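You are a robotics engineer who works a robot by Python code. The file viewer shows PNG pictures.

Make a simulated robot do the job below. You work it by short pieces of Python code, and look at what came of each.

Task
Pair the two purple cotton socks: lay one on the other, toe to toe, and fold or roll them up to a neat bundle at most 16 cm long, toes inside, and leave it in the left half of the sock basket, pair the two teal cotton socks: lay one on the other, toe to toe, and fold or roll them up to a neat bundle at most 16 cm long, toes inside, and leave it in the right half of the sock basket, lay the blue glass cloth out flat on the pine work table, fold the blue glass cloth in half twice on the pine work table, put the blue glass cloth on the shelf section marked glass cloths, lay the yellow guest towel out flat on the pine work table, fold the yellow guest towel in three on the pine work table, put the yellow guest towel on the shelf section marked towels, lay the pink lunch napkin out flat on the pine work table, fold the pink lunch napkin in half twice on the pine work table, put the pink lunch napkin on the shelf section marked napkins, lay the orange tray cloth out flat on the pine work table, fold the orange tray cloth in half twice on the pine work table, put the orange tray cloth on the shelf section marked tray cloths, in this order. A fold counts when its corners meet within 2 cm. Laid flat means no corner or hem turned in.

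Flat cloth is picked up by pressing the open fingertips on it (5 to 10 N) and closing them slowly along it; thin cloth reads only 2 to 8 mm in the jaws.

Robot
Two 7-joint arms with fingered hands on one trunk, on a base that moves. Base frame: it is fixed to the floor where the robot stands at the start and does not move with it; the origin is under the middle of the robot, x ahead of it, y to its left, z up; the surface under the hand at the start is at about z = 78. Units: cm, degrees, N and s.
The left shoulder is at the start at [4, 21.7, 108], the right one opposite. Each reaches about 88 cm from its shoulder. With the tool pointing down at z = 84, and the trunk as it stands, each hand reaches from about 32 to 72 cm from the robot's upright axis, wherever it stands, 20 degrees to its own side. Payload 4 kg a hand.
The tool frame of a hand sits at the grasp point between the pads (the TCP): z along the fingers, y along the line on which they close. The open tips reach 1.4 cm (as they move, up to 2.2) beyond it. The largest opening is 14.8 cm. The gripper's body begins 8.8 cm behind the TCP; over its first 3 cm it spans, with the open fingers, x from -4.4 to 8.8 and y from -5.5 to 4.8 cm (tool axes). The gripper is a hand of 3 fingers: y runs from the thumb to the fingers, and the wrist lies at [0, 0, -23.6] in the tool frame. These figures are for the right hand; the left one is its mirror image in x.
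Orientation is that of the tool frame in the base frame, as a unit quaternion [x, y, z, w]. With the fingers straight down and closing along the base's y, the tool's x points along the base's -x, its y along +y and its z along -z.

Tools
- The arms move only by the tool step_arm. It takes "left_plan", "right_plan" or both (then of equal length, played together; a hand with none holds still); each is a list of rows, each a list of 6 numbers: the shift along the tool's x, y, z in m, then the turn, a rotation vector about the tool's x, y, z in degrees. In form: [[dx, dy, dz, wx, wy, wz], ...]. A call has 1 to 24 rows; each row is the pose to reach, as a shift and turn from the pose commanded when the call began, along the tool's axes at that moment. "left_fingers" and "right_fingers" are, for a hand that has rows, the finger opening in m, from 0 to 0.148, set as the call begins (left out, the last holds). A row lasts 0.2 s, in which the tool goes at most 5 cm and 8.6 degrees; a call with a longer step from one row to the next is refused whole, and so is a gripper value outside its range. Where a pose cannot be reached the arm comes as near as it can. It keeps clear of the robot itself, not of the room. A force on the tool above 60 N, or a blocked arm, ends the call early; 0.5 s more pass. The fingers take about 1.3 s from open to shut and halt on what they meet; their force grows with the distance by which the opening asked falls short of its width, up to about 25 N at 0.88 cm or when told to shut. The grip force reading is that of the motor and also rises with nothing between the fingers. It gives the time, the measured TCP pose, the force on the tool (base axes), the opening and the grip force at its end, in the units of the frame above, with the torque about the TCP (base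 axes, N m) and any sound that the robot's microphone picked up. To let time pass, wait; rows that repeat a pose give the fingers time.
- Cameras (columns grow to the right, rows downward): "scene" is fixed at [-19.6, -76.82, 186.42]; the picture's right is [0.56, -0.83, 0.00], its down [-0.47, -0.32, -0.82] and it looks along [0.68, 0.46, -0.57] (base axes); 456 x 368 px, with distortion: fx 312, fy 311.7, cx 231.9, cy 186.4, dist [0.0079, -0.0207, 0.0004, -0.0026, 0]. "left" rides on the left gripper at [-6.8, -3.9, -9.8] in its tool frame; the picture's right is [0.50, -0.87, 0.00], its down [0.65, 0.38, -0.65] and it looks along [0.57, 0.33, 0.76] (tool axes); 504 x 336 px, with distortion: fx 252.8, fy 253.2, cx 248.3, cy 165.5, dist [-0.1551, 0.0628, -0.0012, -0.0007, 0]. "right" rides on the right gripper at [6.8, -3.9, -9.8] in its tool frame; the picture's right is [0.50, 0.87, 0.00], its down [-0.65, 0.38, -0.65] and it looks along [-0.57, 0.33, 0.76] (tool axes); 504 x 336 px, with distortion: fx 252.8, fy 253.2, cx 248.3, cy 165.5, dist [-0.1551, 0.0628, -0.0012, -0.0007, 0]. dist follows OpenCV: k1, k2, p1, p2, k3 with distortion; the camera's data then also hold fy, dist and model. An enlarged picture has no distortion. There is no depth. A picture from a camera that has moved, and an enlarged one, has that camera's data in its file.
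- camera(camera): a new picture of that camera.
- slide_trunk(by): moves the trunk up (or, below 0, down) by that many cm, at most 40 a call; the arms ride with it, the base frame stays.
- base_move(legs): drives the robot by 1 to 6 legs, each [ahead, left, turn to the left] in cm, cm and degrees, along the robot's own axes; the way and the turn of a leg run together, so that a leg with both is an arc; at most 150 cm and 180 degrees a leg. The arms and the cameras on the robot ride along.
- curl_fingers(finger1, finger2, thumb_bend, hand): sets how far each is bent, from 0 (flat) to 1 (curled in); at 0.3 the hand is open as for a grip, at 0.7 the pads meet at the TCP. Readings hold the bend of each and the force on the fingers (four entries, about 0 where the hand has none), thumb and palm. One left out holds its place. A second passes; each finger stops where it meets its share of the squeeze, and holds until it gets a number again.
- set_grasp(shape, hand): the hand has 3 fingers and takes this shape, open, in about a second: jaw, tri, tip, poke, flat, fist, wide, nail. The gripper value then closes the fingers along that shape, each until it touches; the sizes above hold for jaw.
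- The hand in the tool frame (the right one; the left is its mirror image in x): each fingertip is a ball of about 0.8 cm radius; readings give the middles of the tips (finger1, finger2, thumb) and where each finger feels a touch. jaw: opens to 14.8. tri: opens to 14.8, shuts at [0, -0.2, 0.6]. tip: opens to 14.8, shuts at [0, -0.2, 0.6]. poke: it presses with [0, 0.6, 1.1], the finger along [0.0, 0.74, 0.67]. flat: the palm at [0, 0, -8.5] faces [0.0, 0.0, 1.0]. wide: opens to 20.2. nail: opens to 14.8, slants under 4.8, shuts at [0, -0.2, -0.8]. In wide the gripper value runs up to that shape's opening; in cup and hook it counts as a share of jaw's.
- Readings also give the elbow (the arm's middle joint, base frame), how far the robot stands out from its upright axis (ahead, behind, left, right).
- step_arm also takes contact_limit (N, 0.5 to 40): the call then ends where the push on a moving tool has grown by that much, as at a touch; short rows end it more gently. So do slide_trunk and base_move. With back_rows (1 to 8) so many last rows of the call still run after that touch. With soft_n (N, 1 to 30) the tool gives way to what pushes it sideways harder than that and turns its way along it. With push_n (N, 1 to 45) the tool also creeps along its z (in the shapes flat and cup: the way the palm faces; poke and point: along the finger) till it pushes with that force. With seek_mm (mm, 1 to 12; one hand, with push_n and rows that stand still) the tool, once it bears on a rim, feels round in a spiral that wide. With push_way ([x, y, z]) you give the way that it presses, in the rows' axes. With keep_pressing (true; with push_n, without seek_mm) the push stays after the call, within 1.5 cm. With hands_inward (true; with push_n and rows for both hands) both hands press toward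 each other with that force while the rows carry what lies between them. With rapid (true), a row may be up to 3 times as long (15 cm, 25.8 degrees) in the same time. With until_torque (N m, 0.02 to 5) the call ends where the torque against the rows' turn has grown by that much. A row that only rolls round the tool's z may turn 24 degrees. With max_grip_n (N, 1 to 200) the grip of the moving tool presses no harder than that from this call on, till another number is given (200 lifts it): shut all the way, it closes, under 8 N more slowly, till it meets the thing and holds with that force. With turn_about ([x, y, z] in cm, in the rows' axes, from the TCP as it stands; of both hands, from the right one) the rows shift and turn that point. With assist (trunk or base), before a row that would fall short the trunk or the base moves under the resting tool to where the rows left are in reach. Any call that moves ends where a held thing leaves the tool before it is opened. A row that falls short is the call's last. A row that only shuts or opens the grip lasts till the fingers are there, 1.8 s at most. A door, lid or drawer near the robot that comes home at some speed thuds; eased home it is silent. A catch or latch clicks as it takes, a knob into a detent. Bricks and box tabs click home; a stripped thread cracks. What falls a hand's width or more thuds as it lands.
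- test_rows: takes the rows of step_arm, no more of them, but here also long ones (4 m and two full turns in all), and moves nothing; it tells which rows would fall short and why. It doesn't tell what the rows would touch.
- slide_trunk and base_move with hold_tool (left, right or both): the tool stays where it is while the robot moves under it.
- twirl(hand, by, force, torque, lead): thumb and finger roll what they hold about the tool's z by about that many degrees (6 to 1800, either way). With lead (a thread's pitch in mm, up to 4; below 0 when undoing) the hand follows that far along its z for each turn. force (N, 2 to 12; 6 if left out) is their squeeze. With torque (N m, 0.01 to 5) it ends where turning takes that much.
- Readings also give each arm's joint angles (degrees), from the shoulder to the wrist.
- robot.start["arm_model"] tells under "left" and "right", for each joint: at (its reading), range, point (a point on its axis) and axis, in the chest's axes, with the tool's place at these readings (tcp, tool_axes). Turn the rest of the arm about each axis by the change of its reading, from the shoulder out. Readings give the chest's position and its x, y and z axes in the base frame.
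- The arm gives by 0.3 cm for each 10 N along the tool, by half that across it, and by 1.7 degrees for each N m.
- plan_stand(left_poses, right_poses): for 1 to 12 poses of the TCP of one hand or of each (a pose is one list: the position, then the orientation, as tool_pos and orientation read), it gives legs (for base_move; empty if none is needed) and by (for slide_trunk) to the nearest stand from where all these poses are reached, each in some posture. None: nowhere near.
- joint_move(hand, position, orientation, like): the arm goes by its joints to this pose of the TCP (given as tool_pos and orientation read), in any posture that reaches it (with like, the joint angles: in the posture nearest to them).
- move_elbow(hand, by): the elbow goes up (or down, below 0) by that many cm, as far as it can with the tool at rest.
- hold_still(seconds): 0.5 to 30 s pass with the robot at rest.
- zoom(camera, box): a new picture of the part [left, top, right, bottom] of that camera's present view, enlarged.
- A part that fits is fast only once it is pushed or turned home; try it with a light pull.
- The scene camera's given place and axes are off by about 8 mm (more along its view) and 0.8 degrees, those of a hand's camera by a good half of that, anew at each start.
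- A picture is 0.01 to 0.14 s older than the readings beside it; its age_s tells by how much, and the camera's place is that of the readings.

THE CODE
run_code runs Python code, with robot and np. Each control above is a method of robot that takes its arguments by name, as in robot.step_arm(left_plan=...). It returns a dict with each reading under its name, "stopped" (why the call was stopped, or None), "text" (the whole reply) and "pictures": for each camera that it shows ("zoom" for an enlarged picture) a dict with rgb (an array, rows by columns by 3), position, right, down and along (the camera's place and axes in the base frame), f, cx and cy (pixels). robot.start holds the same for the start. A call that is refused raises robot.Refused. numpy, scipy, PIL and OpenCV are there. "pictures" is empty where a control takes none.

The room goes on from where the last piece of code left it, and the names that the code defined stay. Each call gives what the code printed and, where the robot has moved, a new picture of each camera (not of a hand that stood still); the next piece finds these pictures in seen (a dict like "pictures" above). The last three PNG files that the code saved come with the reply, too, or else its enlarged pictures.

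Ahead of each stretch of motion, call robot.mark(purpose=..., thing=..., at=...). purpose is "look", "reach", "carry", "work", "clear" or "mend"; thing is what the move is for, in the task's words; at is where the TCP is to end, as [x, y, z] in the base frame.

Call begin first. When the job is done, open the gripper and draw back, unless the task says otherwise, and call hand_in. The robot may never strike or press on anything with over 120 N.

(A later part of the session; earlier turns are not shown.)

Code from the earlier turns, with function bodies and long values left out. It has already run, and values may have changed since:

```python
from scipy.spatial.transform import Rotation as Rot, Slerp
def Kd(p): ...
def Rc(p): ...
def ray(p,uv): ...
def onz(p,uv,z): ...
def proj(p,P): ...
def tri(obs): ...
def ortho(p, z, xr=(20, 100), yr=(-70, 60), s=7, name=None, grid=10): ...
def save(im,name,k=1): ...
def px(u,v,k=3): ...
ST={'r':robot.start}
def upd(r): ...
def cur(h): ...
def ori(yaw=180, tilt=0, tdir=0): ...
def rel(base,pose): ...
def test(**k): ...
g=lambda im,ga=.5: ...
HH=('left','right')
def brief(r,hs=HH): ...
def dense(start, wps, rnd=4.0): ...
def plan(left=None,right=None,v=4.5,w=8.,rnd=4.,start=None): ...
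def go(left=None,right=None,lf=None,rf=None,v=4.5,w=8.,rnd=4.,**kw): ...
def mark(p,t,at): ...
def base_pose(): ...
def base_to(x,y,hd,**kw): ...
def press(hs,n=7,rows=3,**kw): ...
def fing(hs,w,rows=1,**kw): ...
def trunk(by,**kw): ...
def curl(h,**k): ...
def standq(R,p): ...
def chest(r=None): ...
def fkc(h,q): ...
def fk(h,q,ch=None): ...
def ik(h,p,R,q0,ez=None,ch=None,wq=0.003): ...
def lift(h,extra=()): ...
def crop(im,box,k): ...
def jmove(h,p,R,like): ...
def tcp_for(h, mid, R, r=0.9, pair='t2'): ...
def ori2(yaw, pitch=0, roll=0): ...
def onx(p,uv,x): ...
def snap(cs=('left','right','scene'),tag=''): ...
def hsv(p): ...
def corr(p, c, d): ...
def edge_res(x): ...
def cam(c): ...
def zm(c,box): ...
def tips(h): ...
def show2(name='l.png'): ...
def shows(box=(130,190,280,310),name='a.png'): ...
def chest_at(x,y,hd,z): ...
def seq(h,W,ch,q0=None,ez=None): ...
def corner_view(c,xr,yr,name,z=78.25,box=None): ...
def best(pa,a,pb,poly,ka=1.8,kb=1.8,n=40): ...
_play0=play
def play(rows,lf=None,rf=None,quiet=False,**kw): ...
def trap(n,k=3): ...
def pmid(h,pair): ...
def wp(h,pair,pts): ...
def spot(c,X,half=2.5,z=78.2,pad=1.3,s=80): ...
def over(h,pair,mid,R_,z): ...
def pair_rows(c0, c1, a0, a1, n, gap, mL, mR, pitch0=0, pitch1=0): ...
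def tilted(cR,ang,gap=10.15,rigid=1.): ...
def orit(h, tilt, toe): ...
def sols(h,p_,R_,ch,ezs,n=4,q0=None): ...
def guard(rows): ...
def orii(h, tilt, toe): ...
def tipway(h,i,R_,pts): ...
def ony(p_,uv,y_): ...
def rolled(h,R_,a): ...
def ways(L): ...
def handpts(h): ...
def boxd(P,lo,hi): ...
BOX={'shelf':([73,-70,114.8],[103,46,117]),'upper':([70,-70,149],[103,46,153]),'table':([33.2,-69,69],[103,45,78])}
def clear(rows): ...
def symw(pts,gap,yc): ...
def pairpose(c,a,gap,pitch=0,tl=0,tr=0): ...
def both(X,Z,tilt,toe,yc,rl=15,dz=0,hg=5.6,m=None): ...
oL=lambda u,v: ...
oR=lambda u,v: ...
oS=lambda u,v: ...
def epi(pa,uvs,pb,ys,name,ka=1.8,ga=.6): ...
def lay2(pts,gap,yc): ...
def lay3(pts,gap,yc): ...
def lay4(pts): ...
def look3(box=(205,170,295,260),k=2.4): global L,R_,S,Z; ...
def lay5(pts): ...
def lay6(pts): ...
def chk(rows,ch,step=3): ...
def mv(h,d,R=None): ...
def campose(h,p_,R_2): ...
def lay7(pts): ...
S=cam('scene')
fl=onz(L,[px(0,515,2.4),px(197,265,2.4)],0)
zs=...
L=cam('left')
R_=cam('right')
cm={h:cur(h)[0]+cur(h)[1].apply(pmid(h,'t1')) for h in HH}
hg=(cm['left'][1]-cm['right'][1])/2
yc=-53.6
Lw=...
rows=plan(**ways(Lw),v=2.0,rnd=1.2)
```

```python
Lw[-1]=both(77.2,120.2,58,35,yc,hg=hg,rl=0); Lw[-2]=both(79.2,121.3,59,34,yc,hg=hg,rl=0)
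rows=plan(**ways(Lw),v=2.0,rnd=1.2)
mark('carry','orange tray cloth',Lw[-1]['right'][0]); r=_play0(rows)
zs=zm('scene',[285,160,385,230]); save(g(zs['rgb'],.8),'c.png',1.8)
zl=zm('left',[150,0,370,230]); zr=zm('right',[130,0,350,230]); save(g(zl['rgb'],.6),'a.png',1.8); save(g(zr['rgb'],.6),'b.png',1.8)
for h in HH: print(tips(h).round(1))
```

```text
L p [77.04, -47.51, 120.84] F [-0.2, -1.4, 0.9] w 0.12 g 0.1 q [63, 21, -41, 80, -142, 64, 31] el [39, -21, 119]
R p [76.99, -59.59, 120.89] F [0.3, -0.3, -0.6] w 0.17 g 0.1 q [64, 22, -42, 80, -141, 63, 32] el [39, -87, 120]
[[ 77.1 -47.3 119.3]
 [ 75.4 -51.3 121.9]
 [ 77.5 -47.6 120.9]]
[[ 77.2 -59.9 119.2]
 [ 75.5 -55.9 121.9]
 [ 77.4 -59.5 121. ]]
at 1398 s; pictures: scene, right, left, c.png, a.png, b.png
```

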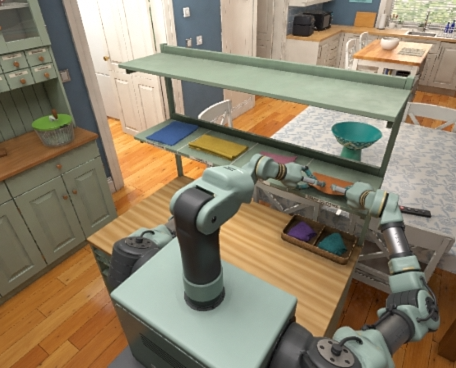

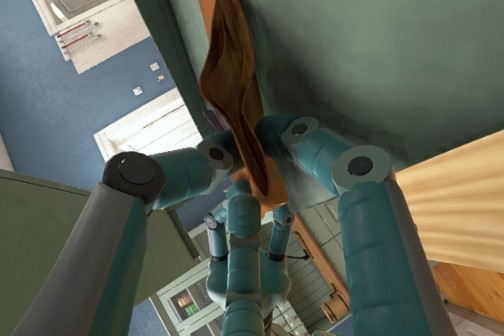

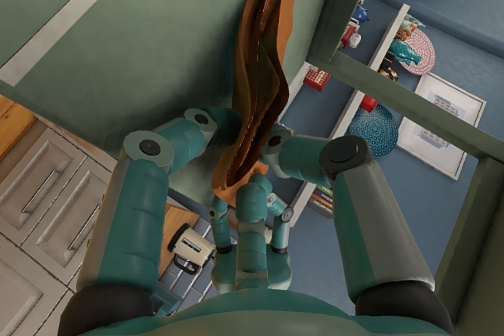

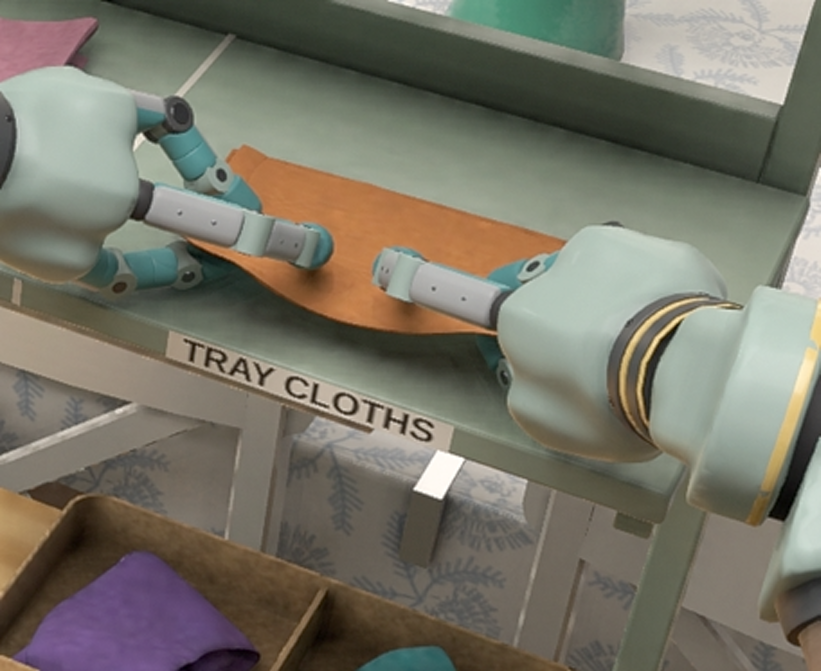

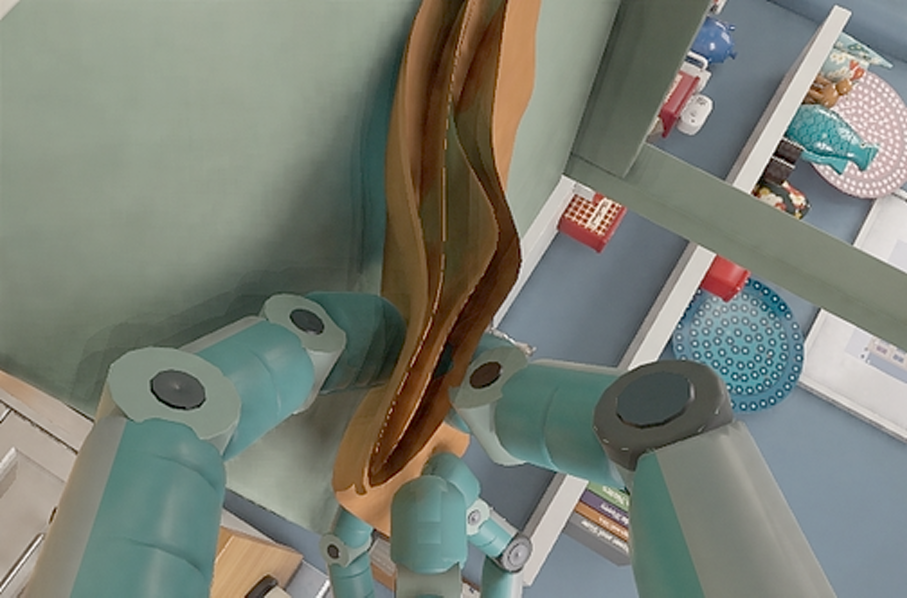

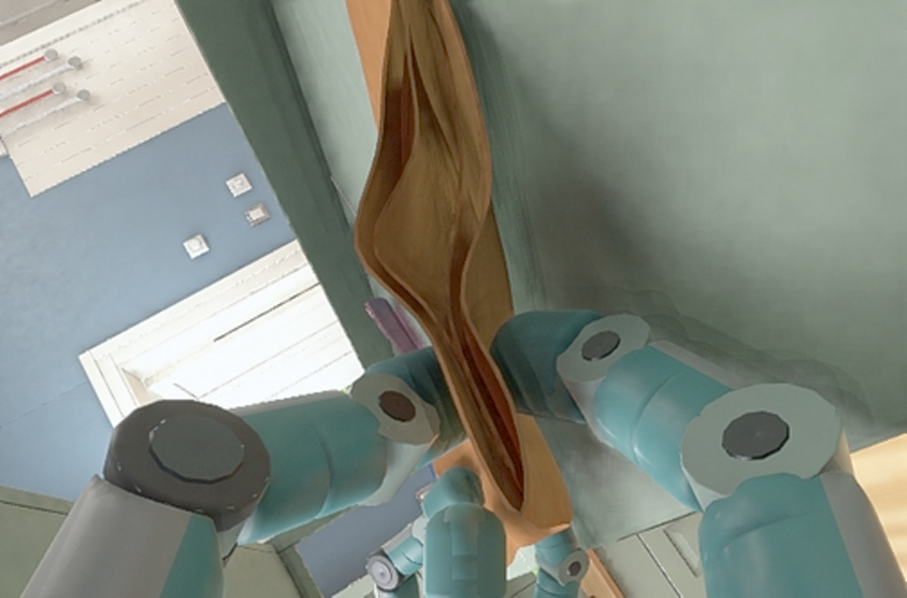

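```python
mark('clear','orange tray cloth',cur('right')[0]+[-8,-5.5,1.5])
for h in HH: curl(h,thumb_bend=.5,finger1=.64)
W_={h:[(cur(h)[0]+np.array([a,s*b,c]),cur(h)[1]) for a,b,c in ((-.2,1.3,-.1),(-1.2,3.8,-.2),(-4,5,0),(-8,5.5,2))] for h,s in (('left',1),('right',-1))}
rows=plan(**W_,v=1.8,rnd=1); clear(rows); t_=test(**rows)
r=_play0(rows)
zs=zm('scene',[285,160,385,230]); save(g(zs['rgb'],.8),'c.png',1.8)
L=cam('left'); R_=cam('right'); save(g(R_['rgb'],.7),'r.png',2.4); save(g(L['rgb'],.7),'l.png',2.4)
```

```text
left bend [0.64, 0.52, 0.5] tips [[-1.61, 0.99, 0.59], [3.67, 2.09, 0.61], [0.02, -4.47, 0.6]] w 4.17 g 0.0 ff [0.0, 0.0, 0.1, 0.0, 0.0, 0.0] F [-0.3, -0.2, 0.4] None
right bend [0.64, 0.52, 0.54] tips [[1.7, 1.05, 0.62], [-3.56, 2.01, 0.61], [-0.02, -3.76, 0.63]] w 3.55 g 0.1 ff [0.1, 0.0, 0.1, 0.0, 0.1, 0.0] F [0.1, 0.3, 0.3] None
left shelf [0.7, 0.7, 0.7, 0.9, 1.2, 2.5, 3.9, 4.6]
left napkin [3.1, 3.4, 4.1, 5.3, 6.3, 7.0, 7.9, 8.4]
right shelf [0.7, 0.7, 0.7, 0.8, 1.2, 2.5, 4.0, 4.7]
every row is in reach
left fingertips at the last pose, as now bent (base frame): [[69.0, -41.5, 120.8], [67.4, -45.7, 123.8], [72.6, -40.4, 125.2]]
right fingertips at the last pose, as now bent (base frame): [[69.0, -65.6, 120.9], [67.4, -61.5, 123.9], [72.1, -66.3, 124.8]]
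L p [69.05, -41.89, 122.87] F [-0.6, -1.2, 0.2] w 4.17 g 0.0 q [58, 35, -38, 102, -142, 71, 38] el [34, -13, 118]
R p [68.78, -65.19, 122.86] F [0.5, 0.2, -0.1] w 4.22 g 0.0 q [59, 35, -39, 102, -142, 70, 40] el [34, -94, 119]
at 1404 s; pictures: scene, right, left, c.png, r.png, l.png
```

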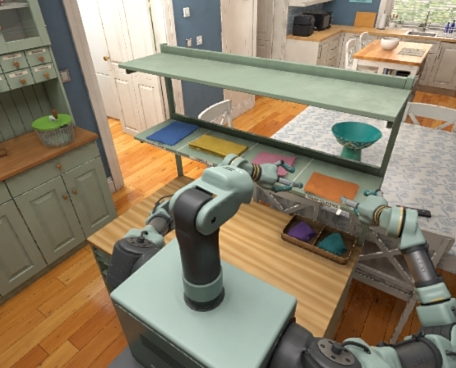

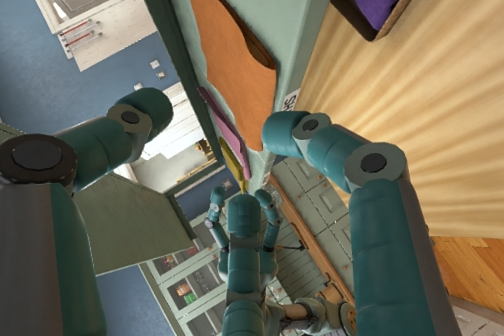

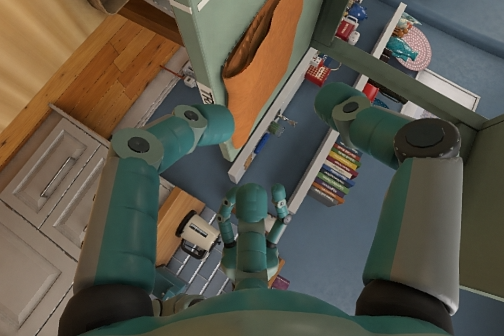

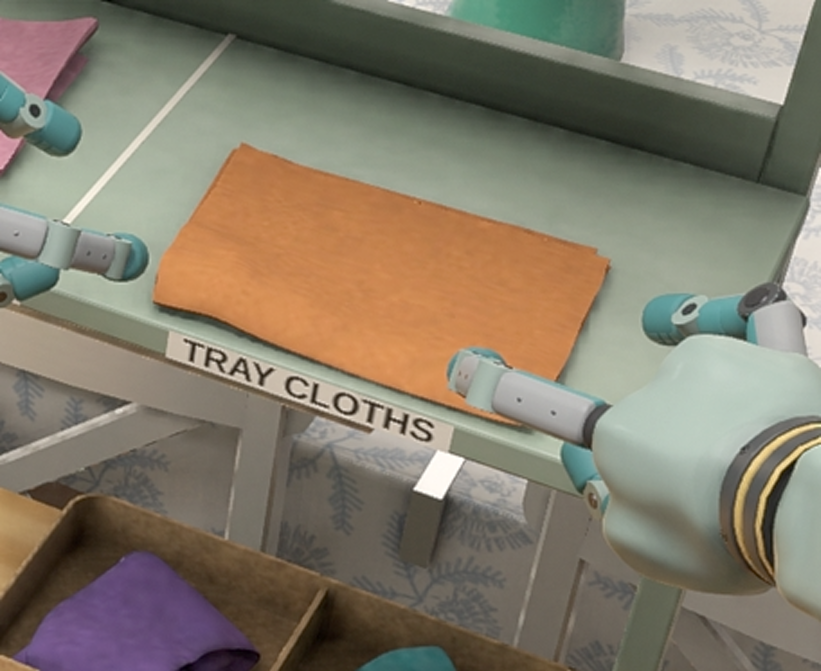

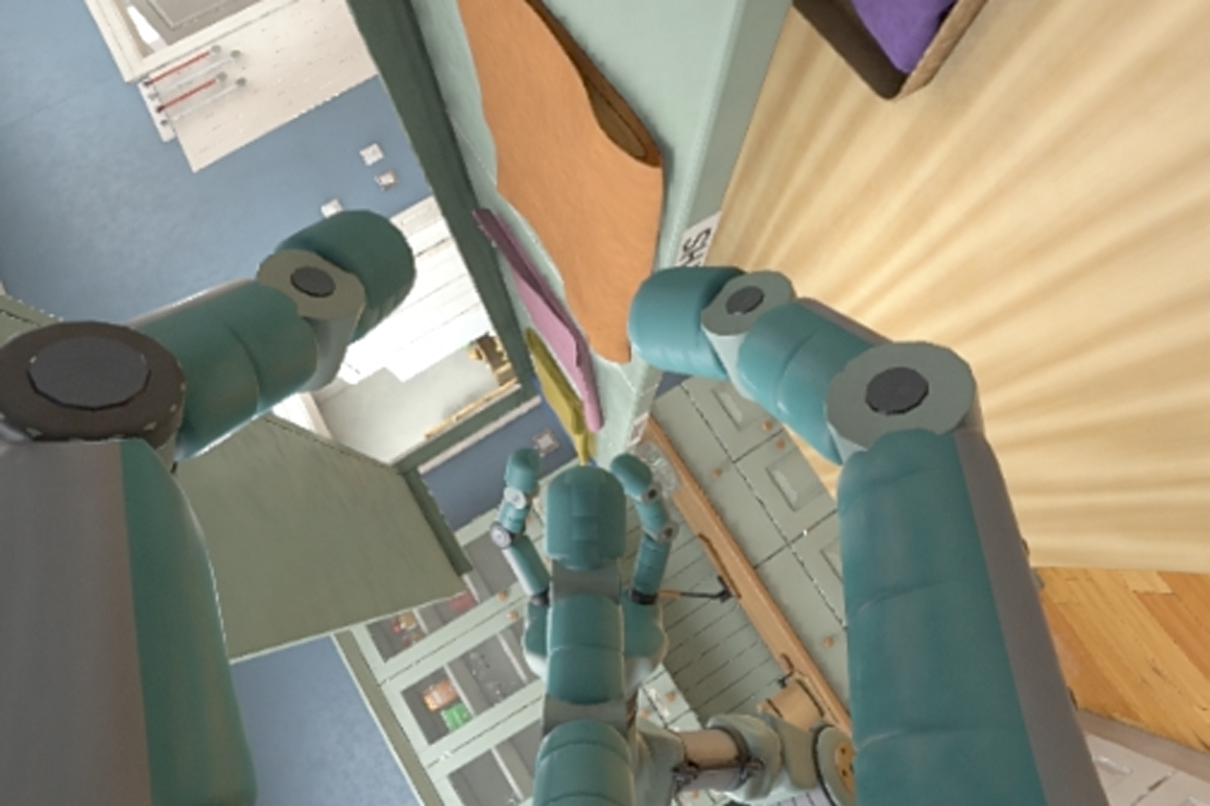

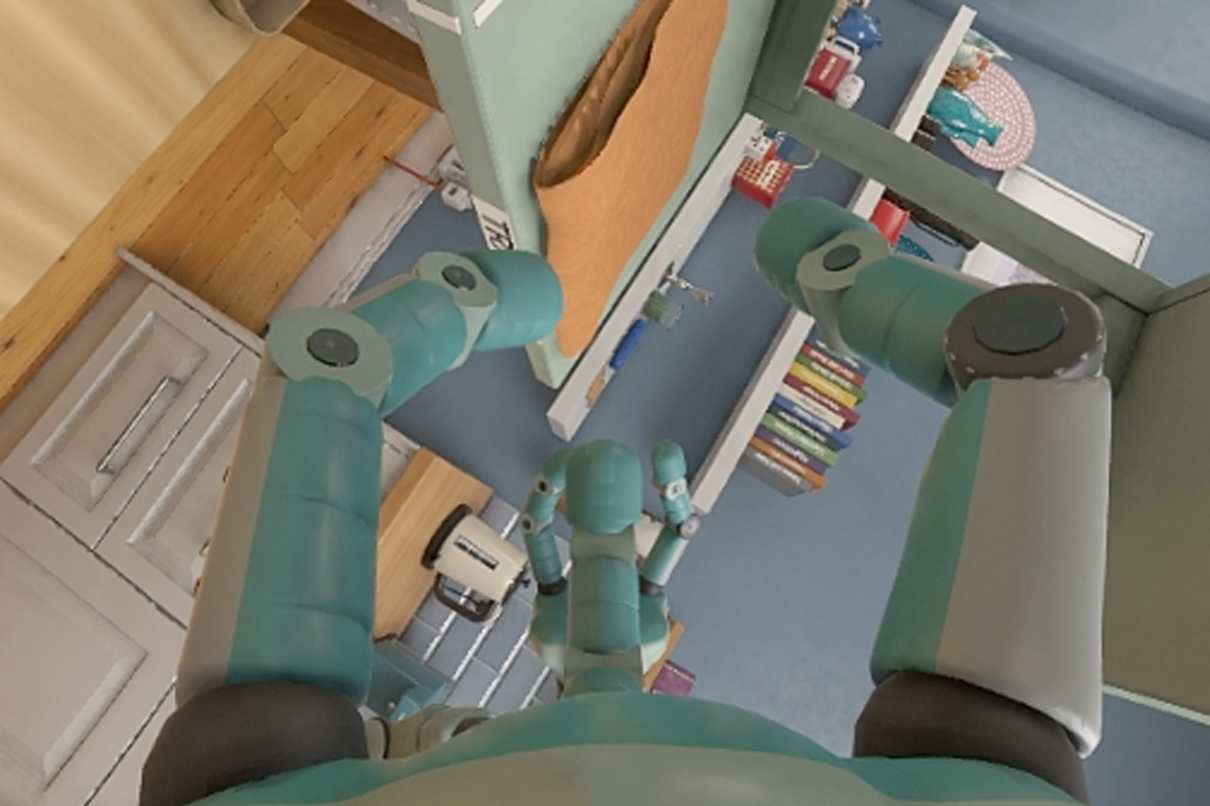

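```python
print('NL',tri([(zs,px(153,303,1.8)),(L,px(533,180,2.4))]))
print('far',onz(zs,[px(243,143,1.8),px(610,261,1.8),px(597,249,1.8)],118).round(1))
print('NR',onz(R_,[px(660,165,2.4)],117.7).round(1))
u=proj(S,[(88,-62,118)])[0]
Z1=zm('scene',[u[0]-9,u[1]-7,u[0]+9,u[1]+7]); save(g(Z1['rgb'],.55),'a.png',2)
save(ortho(zs,117.8,(68,102),(-72,-34),20,grid=5)[0],'b.png')
```

```text
NL (array([ 73.82, -45.61, 117.2 ]), [0.11104926084531201, 0.11104926084530024])
far [[ 87.5 -44.5 118. ]
 [ 86.6 -62.4 118. ]
 [ 87.3 -61.6 118. ]]
NR [[ 73.6 -62.6 117.7]]
at 1404 s; pictures: a.png, b.png
```

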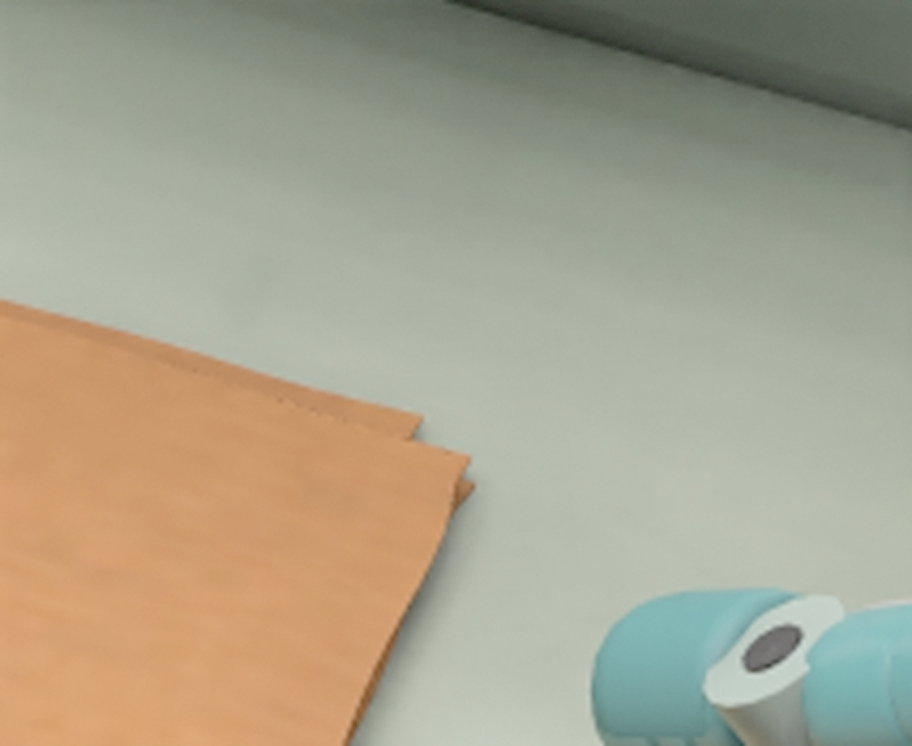

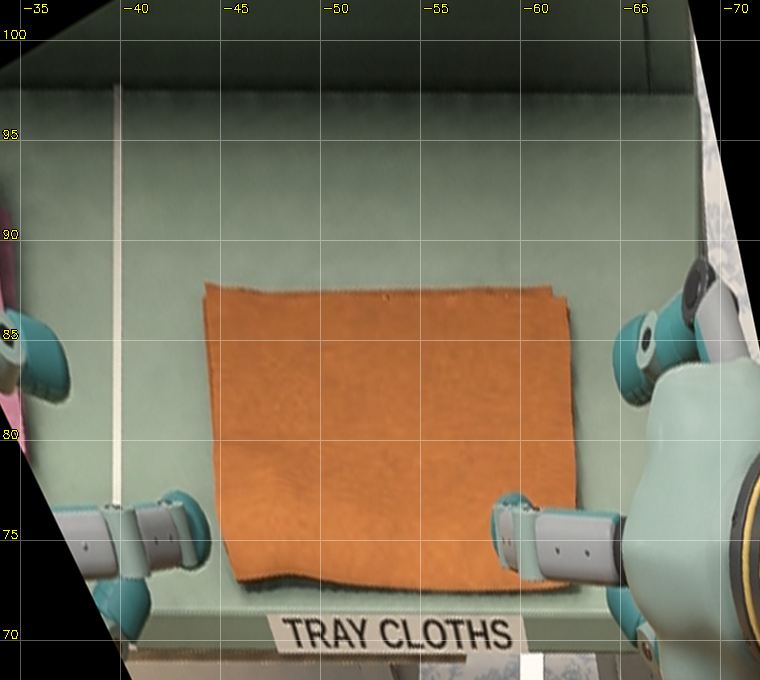

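```python
BOX['tray']=(np.array([73.3,-62.6,117]),np.array([88,-44.3,119.2]))
Rp=ori(190,63,10); m_=np.array([0,3.15,.65])
P0=np.array([81.8,-53.6,119.0])-Rp.apply(m_)
pr,Rr=cur('right'); pl,Rl=cur('left')
sl=Slerp([0,1],Rot.concatenate([Rr,Rp])); print(np.degrees((Rr.inv()*Rp).magnitude()))
Wr=[(np.array([67.5,-64.5,126.]),sl(.2)),(np.array([72,-58,127.5]),sl(.7)),(P0+[-2,0,3.3],Rp),(P0+[0,0,1.8],Rp)]
Wl=[(np.array([63,-36,124.]),Rl),(np.array([57,-31,123.]),Slerp([0,1],Rot.concatenate([Rl,ori2(150,15,0)]))(.5))]
rows=plan(left=Wl,right=Wr,v=3.2,rnd=2.5); clear(rows); t_=test(**rows); print(len(rows['right']))
t1=np.array([[5.45,3.15,.65],[-5.45,3.15,.65],[0,-6.3,.6]])
print([round(float((p_+R__.apply(t1))[:,2].min()),1) for p_,R__ in rows['right']])
```

```text
44.73381593078424
right shelf [6.0, 7.5, 7.6, 7.7, 7.8, 7.4, 6.5, 5.5, 4.9, 4.2, 3.9]
right tray [5.5, 6.4, 5.9, 5.7, 5.6, 5.2, 4.3, 3.3, 2.7, 2.0, 1.7]
every row is in reach
left fingertips at the last pose, as now bent (base frame): [[56.9, -29.7, 121.4], [54.5, -34.4, 122.3], [61.1, -31.6, 124.8]]
right fingertips at the last pose, as now bent (base frame): [[83.2, -55.0, 122.8], [81.8, -50.0, 121.9], [85.3, -52.9, 127.7]]
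11
[118.3, 120.3, 121.4, 122.4, 123.1, 122.9, 122.6, 122.3, 121.7, 121.1, 120.8]
at 1404 s; pictures: scene
```

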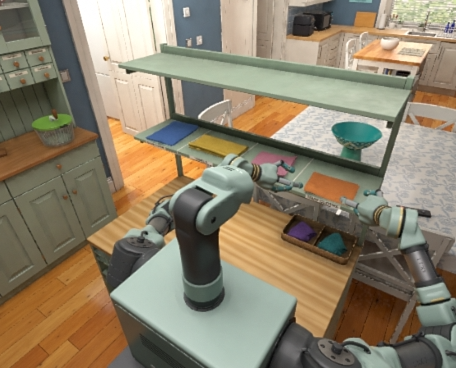

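```python
mark('reach','orange tray cloth',P0); r=_play0(rows,rf=11,lf=6); print(tips('right').round(2))
m_=np.array(ST['r']['right_fingertips'])[:2].mean(0); P0=np.array([81.8,-53.6,119.0])-Rp.apply(m_)
rows=plan(right=[(P0,Rp),(P0+[0,0,-.5],Rp)],v=2,rnd=1); clear(rows)
t_=test(right=rows['right']+[(P0+[5,0,-.7],Rp)])
if 'every row' in t_['text']:
    mark('work','orange tray cloth',P0+[5,0,-.7]); r=_play0(rows); print(tips('right').round(2))
    p_,Rc_=cur('right'); dw=Rc_.inv().apply([0,0,-1.]).tolist()
    r=press('right',4,rows=5,push_way=dw); print(tips('right').round(2),r['right_finger forces'])
zs=zm('scene',[285,160,385,230]); save(g(zs['rgb'],.8),'c.png',1.8)
```

```text
L p [57.05, -30.91, 122.91] F [0.1, 0.9, -0.1] w 5.92 g 0.1 q [74, 54, -49, 113, -129, 100, 11] el [30, -4, 128]
R p [82.9, -53.37, 123.85] F [-0.2, 0.0, -0.1] w 10.75 g 0.1 q [92, 9, -89, 63, -158, 60, 47] el [43, -78, 134]
[[ 83.02 -58.84 120.82]
 [ 81.04 -48.27 120.83]
 [ 86.35 -52.76 129.16]]
right shelf [2.3, 1.1, 0.6]
right tray [0.1, -0.9, -0.9]
every row is in reach
right fingertips at the last pose, as now bent (base frame): [[87.7, -58.9, 118.4], [85.8, -48.2, 118.4], [90.9, -52.8, 126.8]]
R p [82.57, -53.49, 121.63] F [-0.4, 0.6, 0.2] w 10.75 g 0.1 q [92, 9, -95, 64, -158, 58, 54] el [43, -78, 134]
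[[ 82.65 -58.96 118.6 ]
 [ 80.75 -48.38 118.6 ]
 [ 86.01 -52.9  126.94]]
R p [82.56, -53.47, 120.94] F [0.0, -0.2, 3.5] w 10.83 g 0.0 q [92, 9, -95, 64, -159, 57, 54] el [43, -78, 134]
[[ 82.57 -58.91 117.97]
 [ 80.88 -48.29 117.97]
 [ 86.01 -52.89 126.25]] [0.0, 0.0, 0.1, 0.0, 0.0, 0.1]
at 1410 s; pictures: scene, right, left, c.png
```

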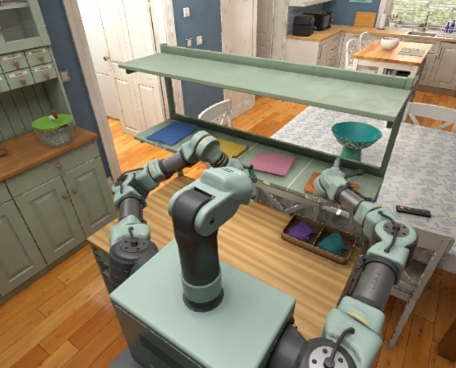

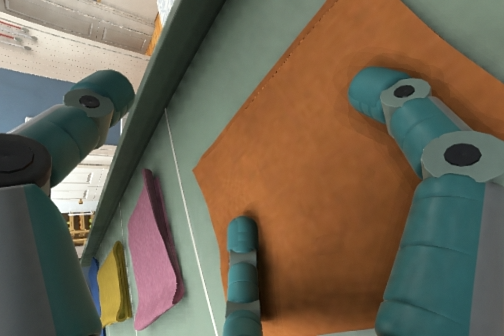

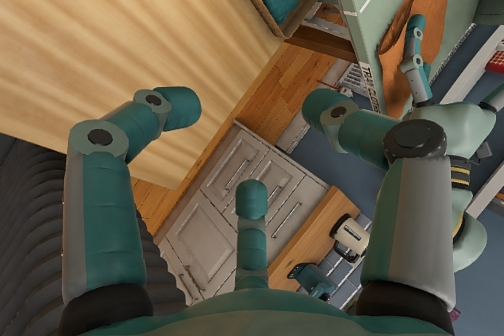

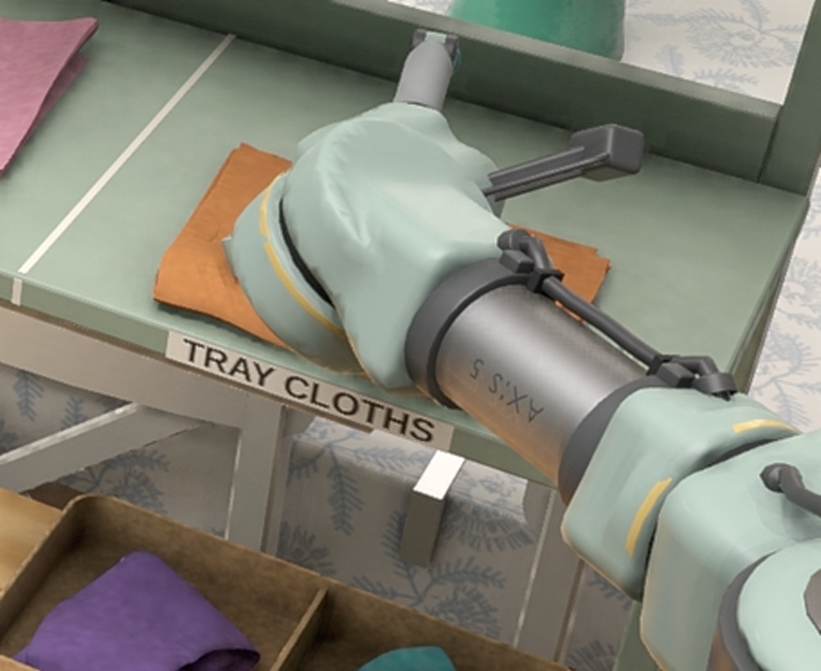

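```python
p_,Rc_=cur('right')
mark('work','orange tray cloth',p_+[5,0,0])
r=_play0({'right':[(p_+np.array([5,0,0])*s,Rc_) for s in trap(8,2)]},push_n=4,push_way=dw); print(tips('right').round(2))
p_,Rc_=cur('right')
mark('clear','orange tray cloth',p_+[-1,-1,5.5])
rows=plan(right=[(p_+[-.2,0,1.5],Rc_),(p_+[-1,-1,5.5],Rc_)],v=2.5,rnd=1); r=_play0(rows)
R_=cam('right'); save(g(R_['rgb'],.7),'r.png',2.4)
zs=zm('scene',[285,160,385,230]); save(g(zs['rgb'],.8),'c.png',1.8)
```

```text
R p [87.61, -53.44, 121.12] F [-0.2, 1.1, 4.7] w 11.12 g 0.1 q [90, 0, -91, 39, -146, 45, 40] el [43, -72, 132]
[[ 87.63 -58.91 118.03]
 [ 85.74 -48.18 118.04]
 [ 91.05 -52.86 126.43]]
R p [86.45, -54.32, 126.61] F [-0.6, 0.6, -1.2] w 11.1 g 0.1 q [95, 4, -91, 47, -144, 51, 39] el [43, -75, 136]
at 1414 s; pictures: scene, right, r.png, c.png
```

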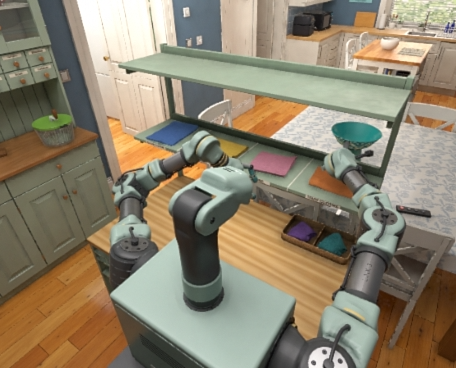

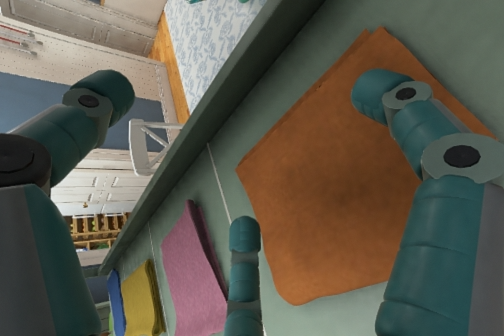

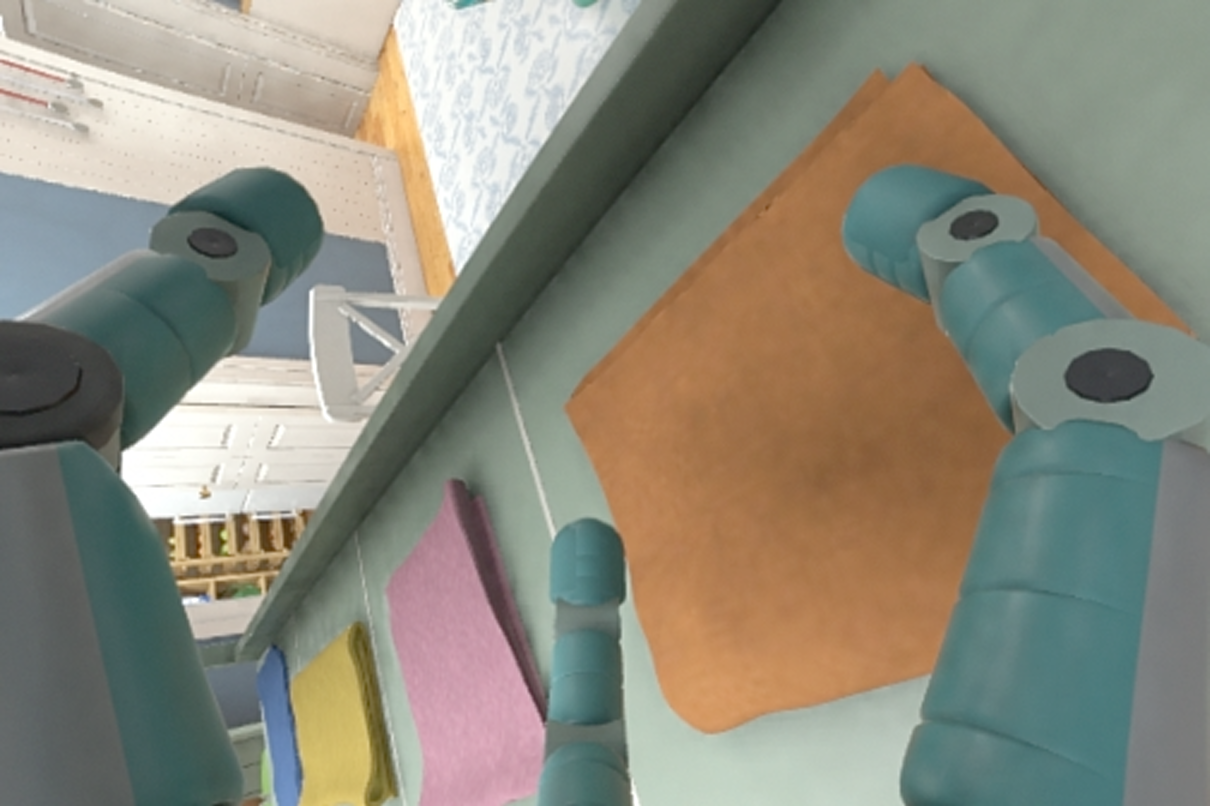

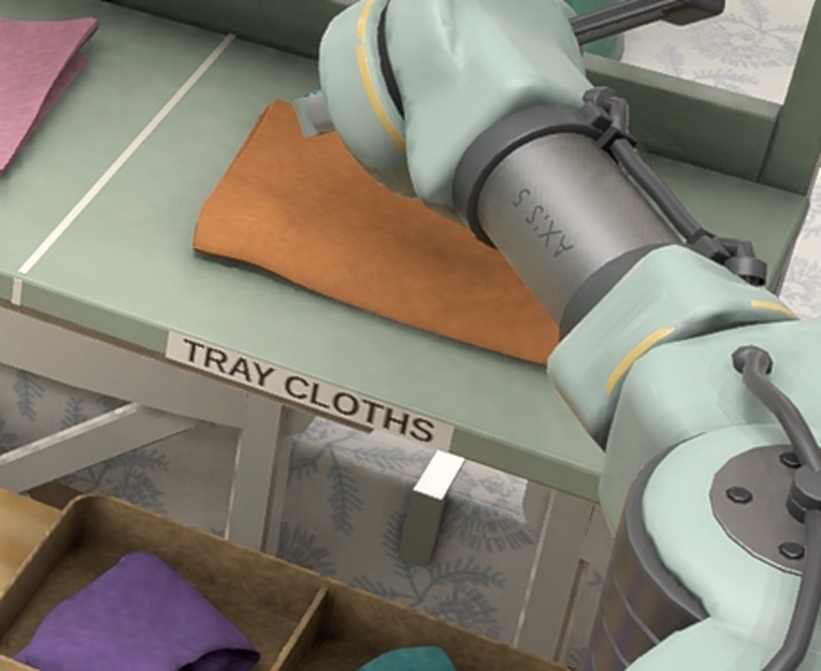

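```python
zr=zm('right',[330,10,420,80]); save(g(zr['rgb'],.55),'a.png',2)
print(R_['position'])
print('before slide',onz(Z1,[px(470,456,2)],118).round(2),onz(Z1,[px(423,415,2)],117.75).round(2),onz(Z1,[px(474,486,2)],117.2).round(2))
print(onz(R_,[px(917,62,2.4)],118).round(2),onz(R_,[px(878,68,2.4)],117.75).round(2))
```

```text
[ 80.96 -61.91 133.97]
before slide [[ 86.82 -62.37 118.  ]] [[ 87.79 -61.61 117.75]] [[ 87.45 -62.42 117.2 ]]
[[ 92.42 -61.84 118.  ]] [[ 93.41 -61.03 117.75]]
at 1414 s; pictures: a.png
```

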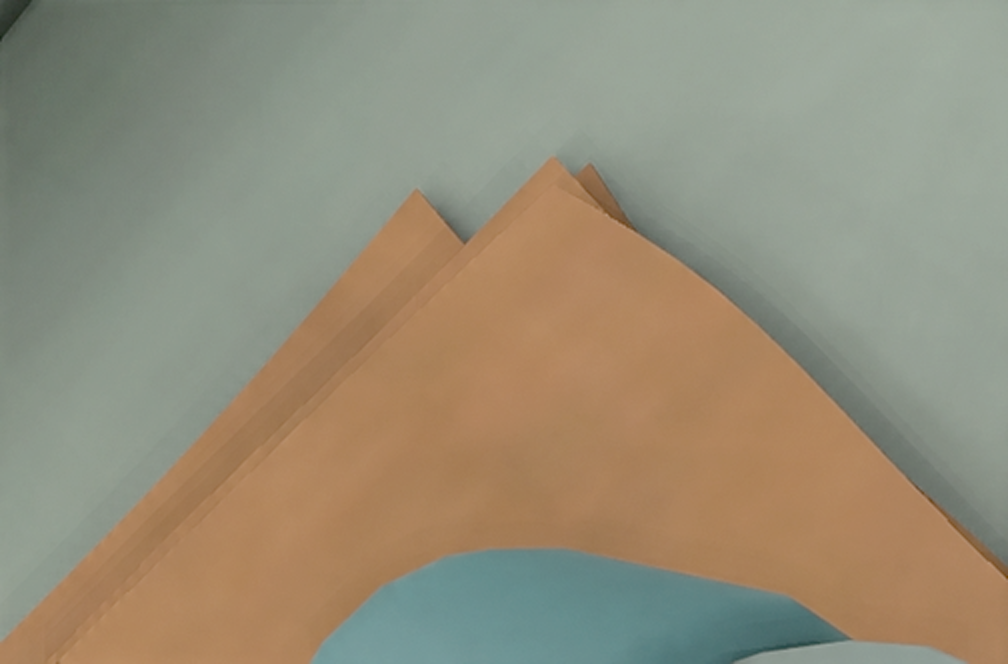

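```python
C=np.array([onz(zr,[px(*p_,2)],z_)[0] for p_,z_ in (((558,185),118.05),((554,156),117.8),((416,189),117.5),((589,164),117.2))]); print(C.round(2))
print('max corner gap',max(np.linalg.norm(a-b) for a in C for b in C).round(2))
BOX['tray']=(np.array([78.3,-62.6,117]),np.array([93.5,-44.3,119.2]))
p_,Rc_=cur('right')
Wr=[(p_+[-7,-2,1.5],Rc_),(np.array([67,-64,127.]),ori2(200,42,12)),(np.array([52,-72,120.]),ori2(210,15,0))]
Wl=[(np.array([52,-34,120.]),ori2(150,15,0))]
rows=plan(left=Wl,right=Wr,v=4.3,rnd=2.5); clear(rows); t_=test(**rows)
if 'every row' in t_['text']:
    mark('clear','orange tray cloth',[52,-72,120]); r=_play0(rows,lf=11,rf=11)
zs=zm('scene',[130,105,390,235]); save(g(zs['rgb'],.8),'a.png',2.4)
```

```text
[[ 92.26 -61.7  118.05]
 [ 92.66 -61.79 117.8 ]
 [ 93.6  -61.01 117.5 ]
 [ 92.8  -61.91 117.2 ]]
max corner gap 1.61
right tray [3.8, 4.6, 5.1, 7.1, 10.2, 12.4, 12.8, 14.1, 16.4, 19.4, 20.9]
every row is in reach
left fingertips at the last pose, as now bent (base frame): [[52.1, -30.3, 119.4], [48.9, -36.0, 118.6], [55.3, -36.0, 120.3]]
right fingertips at the last pose, as now bent (base frame): [[52.2, -78.3, 119.1], [47.0, -69.0, 117.7], [57.5, -68.9, 120.5]]
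L p [51.94, -34.25, 120.12] F [0.8, -0.8, 0.3] w 10.67 g 0.1 q [94, 43, -75, 116, -138, 124, -2] el [35, -9, 136]
R p [52.1, -72.3, 119.38] F [-0.2, -0.5, 0.8] w 11.1 g 0.0 q [116, 41, -106, 115, -115, 93, 14] el [33, -98, 145]
at 1418 s; pictures: scene, right, left, a.png
```

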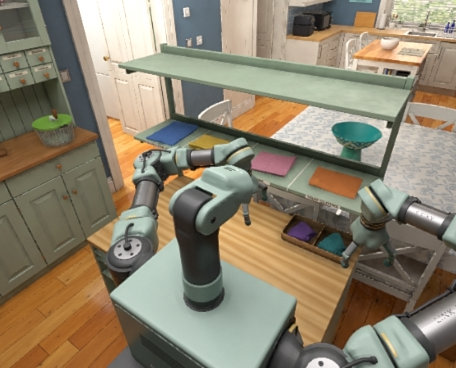

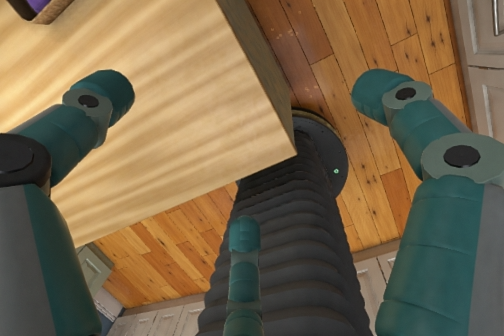

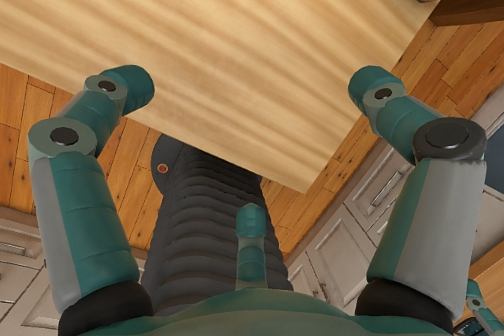

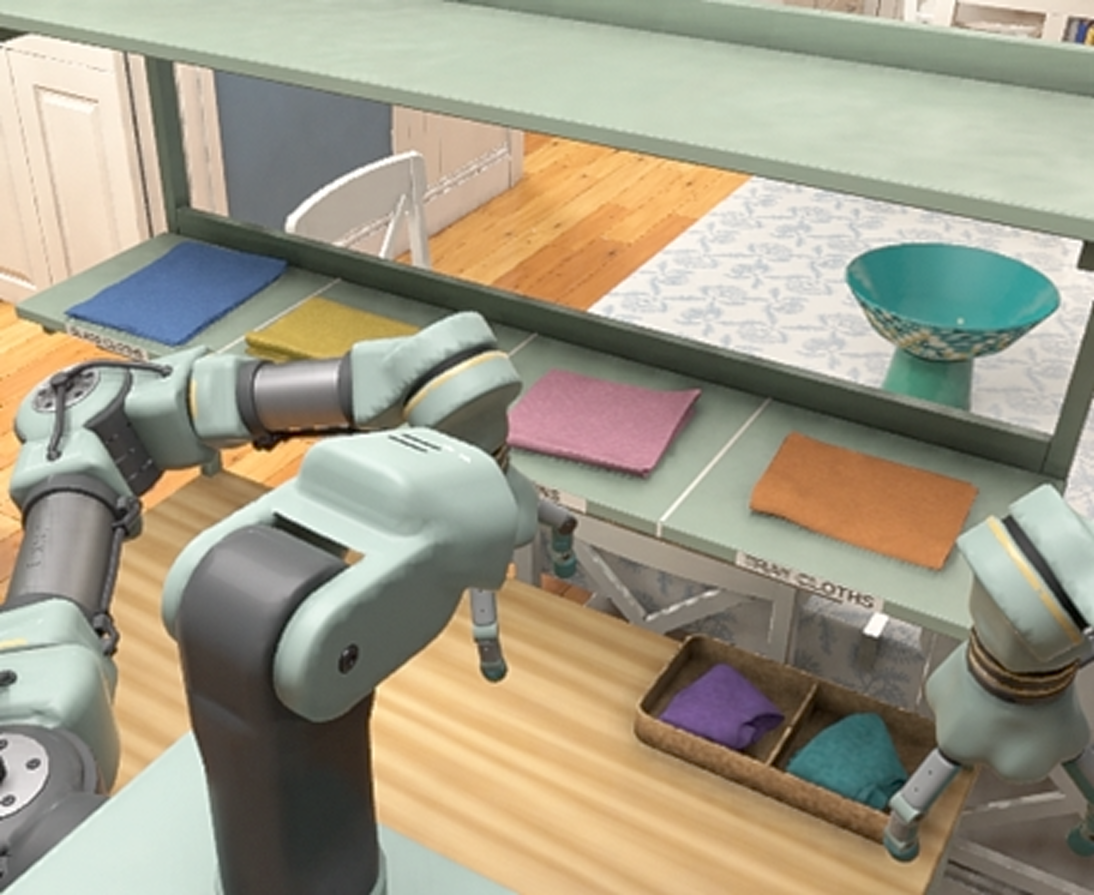

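```python
z1=zm('scene',[278,208,362,272]); save(g(z1['rgb'],.8),'a.png',2)
z2=zm('scene',[240,140,375,205]); save(g(z2['rgb'],.8),'b.png',2.4)
S=cam('scene'); s0=robot.start['pictures']['scene']['rgb']
save(np.hstack([s0,S['rgb']]),'c.png',1.7)
print(ST['r']['left_wrist_force'],ST['r']['right_wrist_force'])
```

```text
[0.8, -0.8, 0.3] [-0.2, -0.5, 0.8]
at 1418 s; pictures: a.png, b.png, c.png
```

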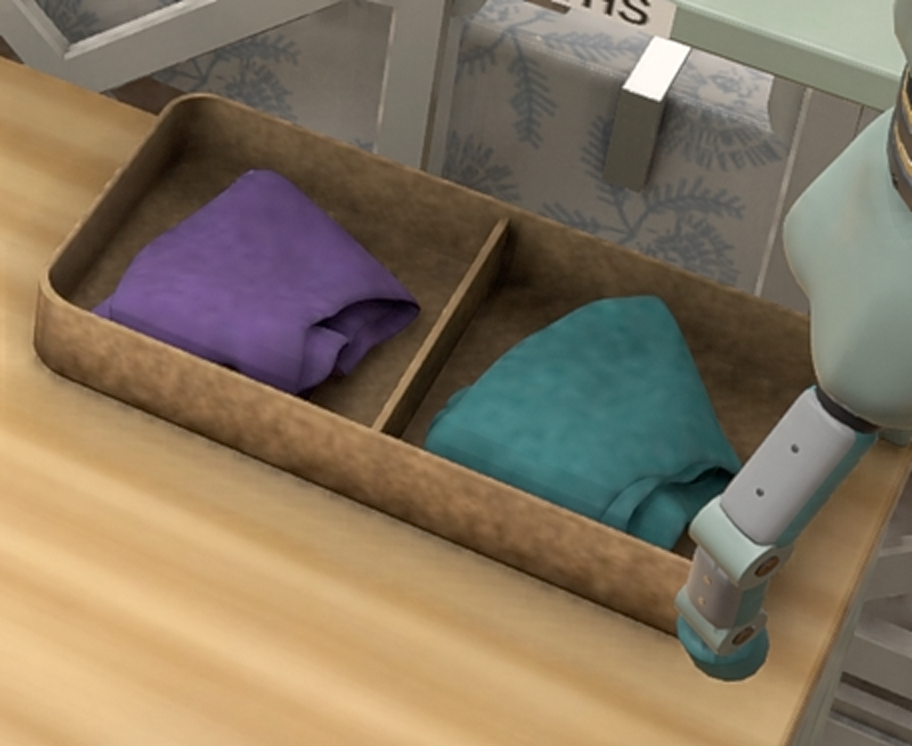

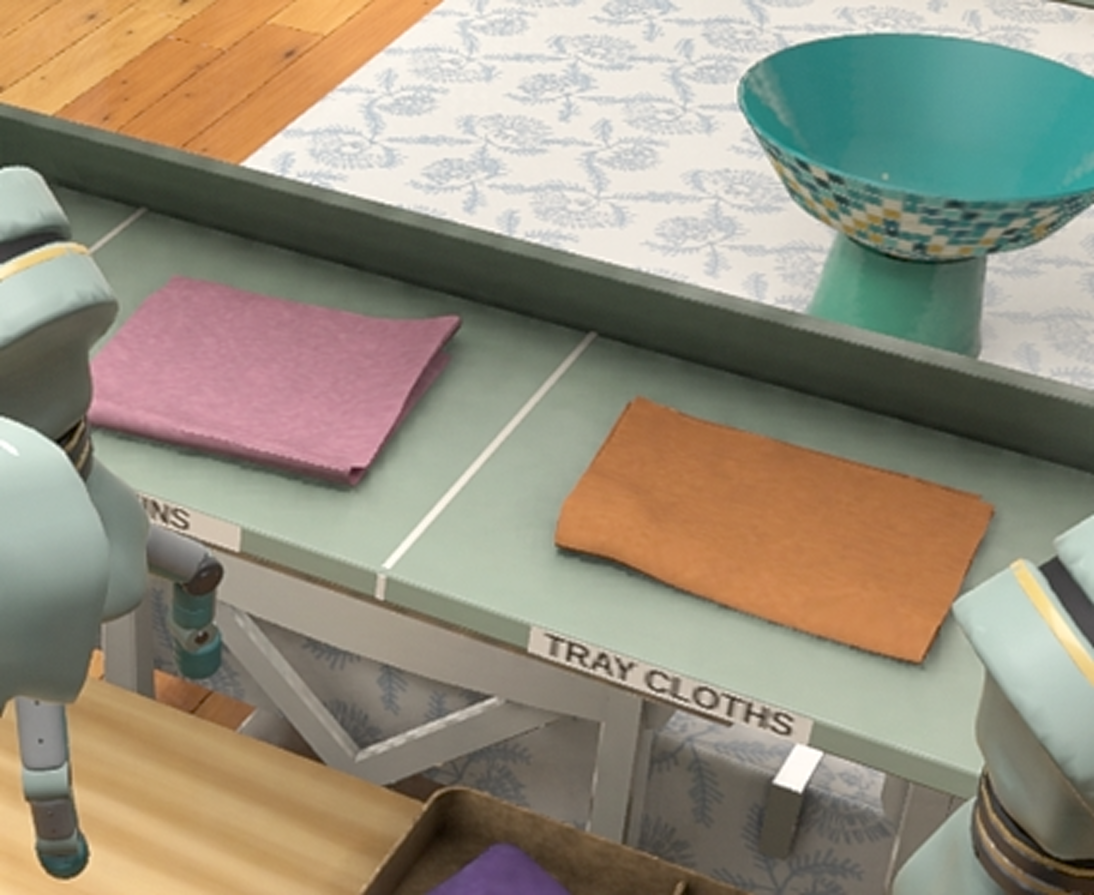

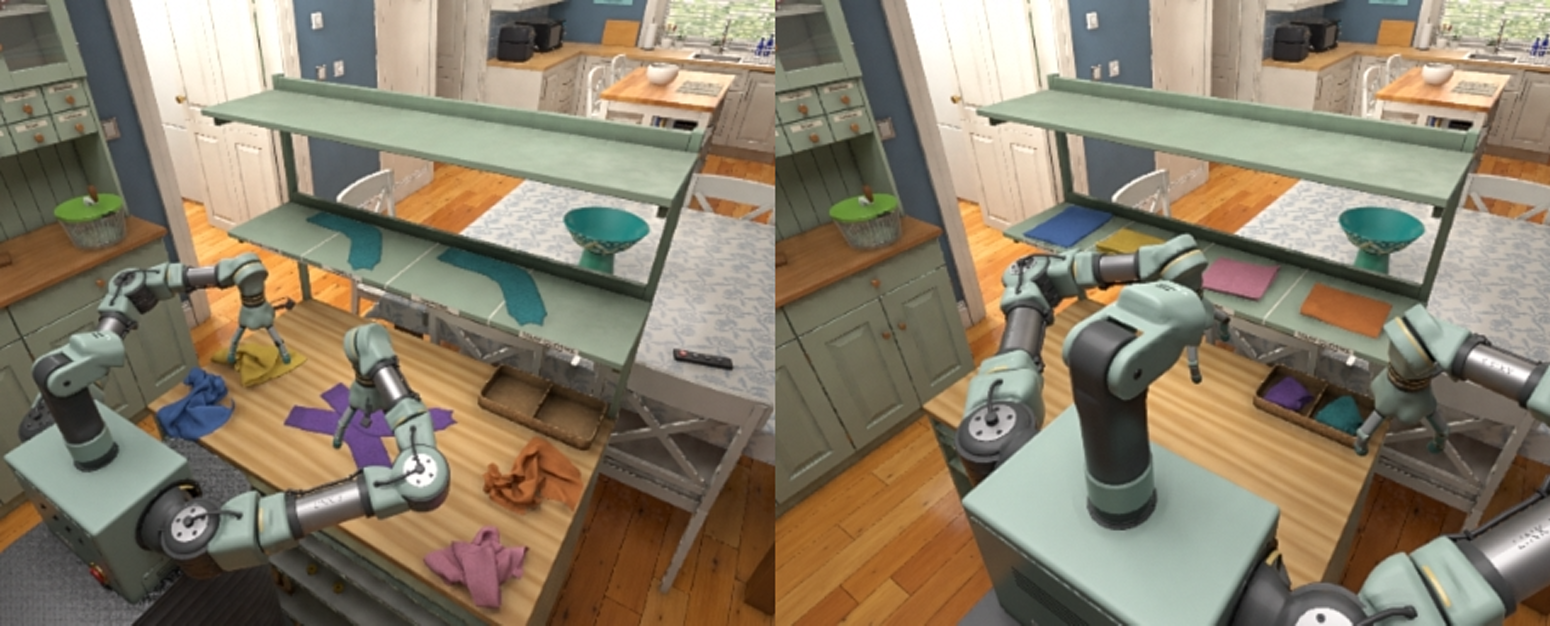

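Request:
hand_in()

```text
Handed in.
```

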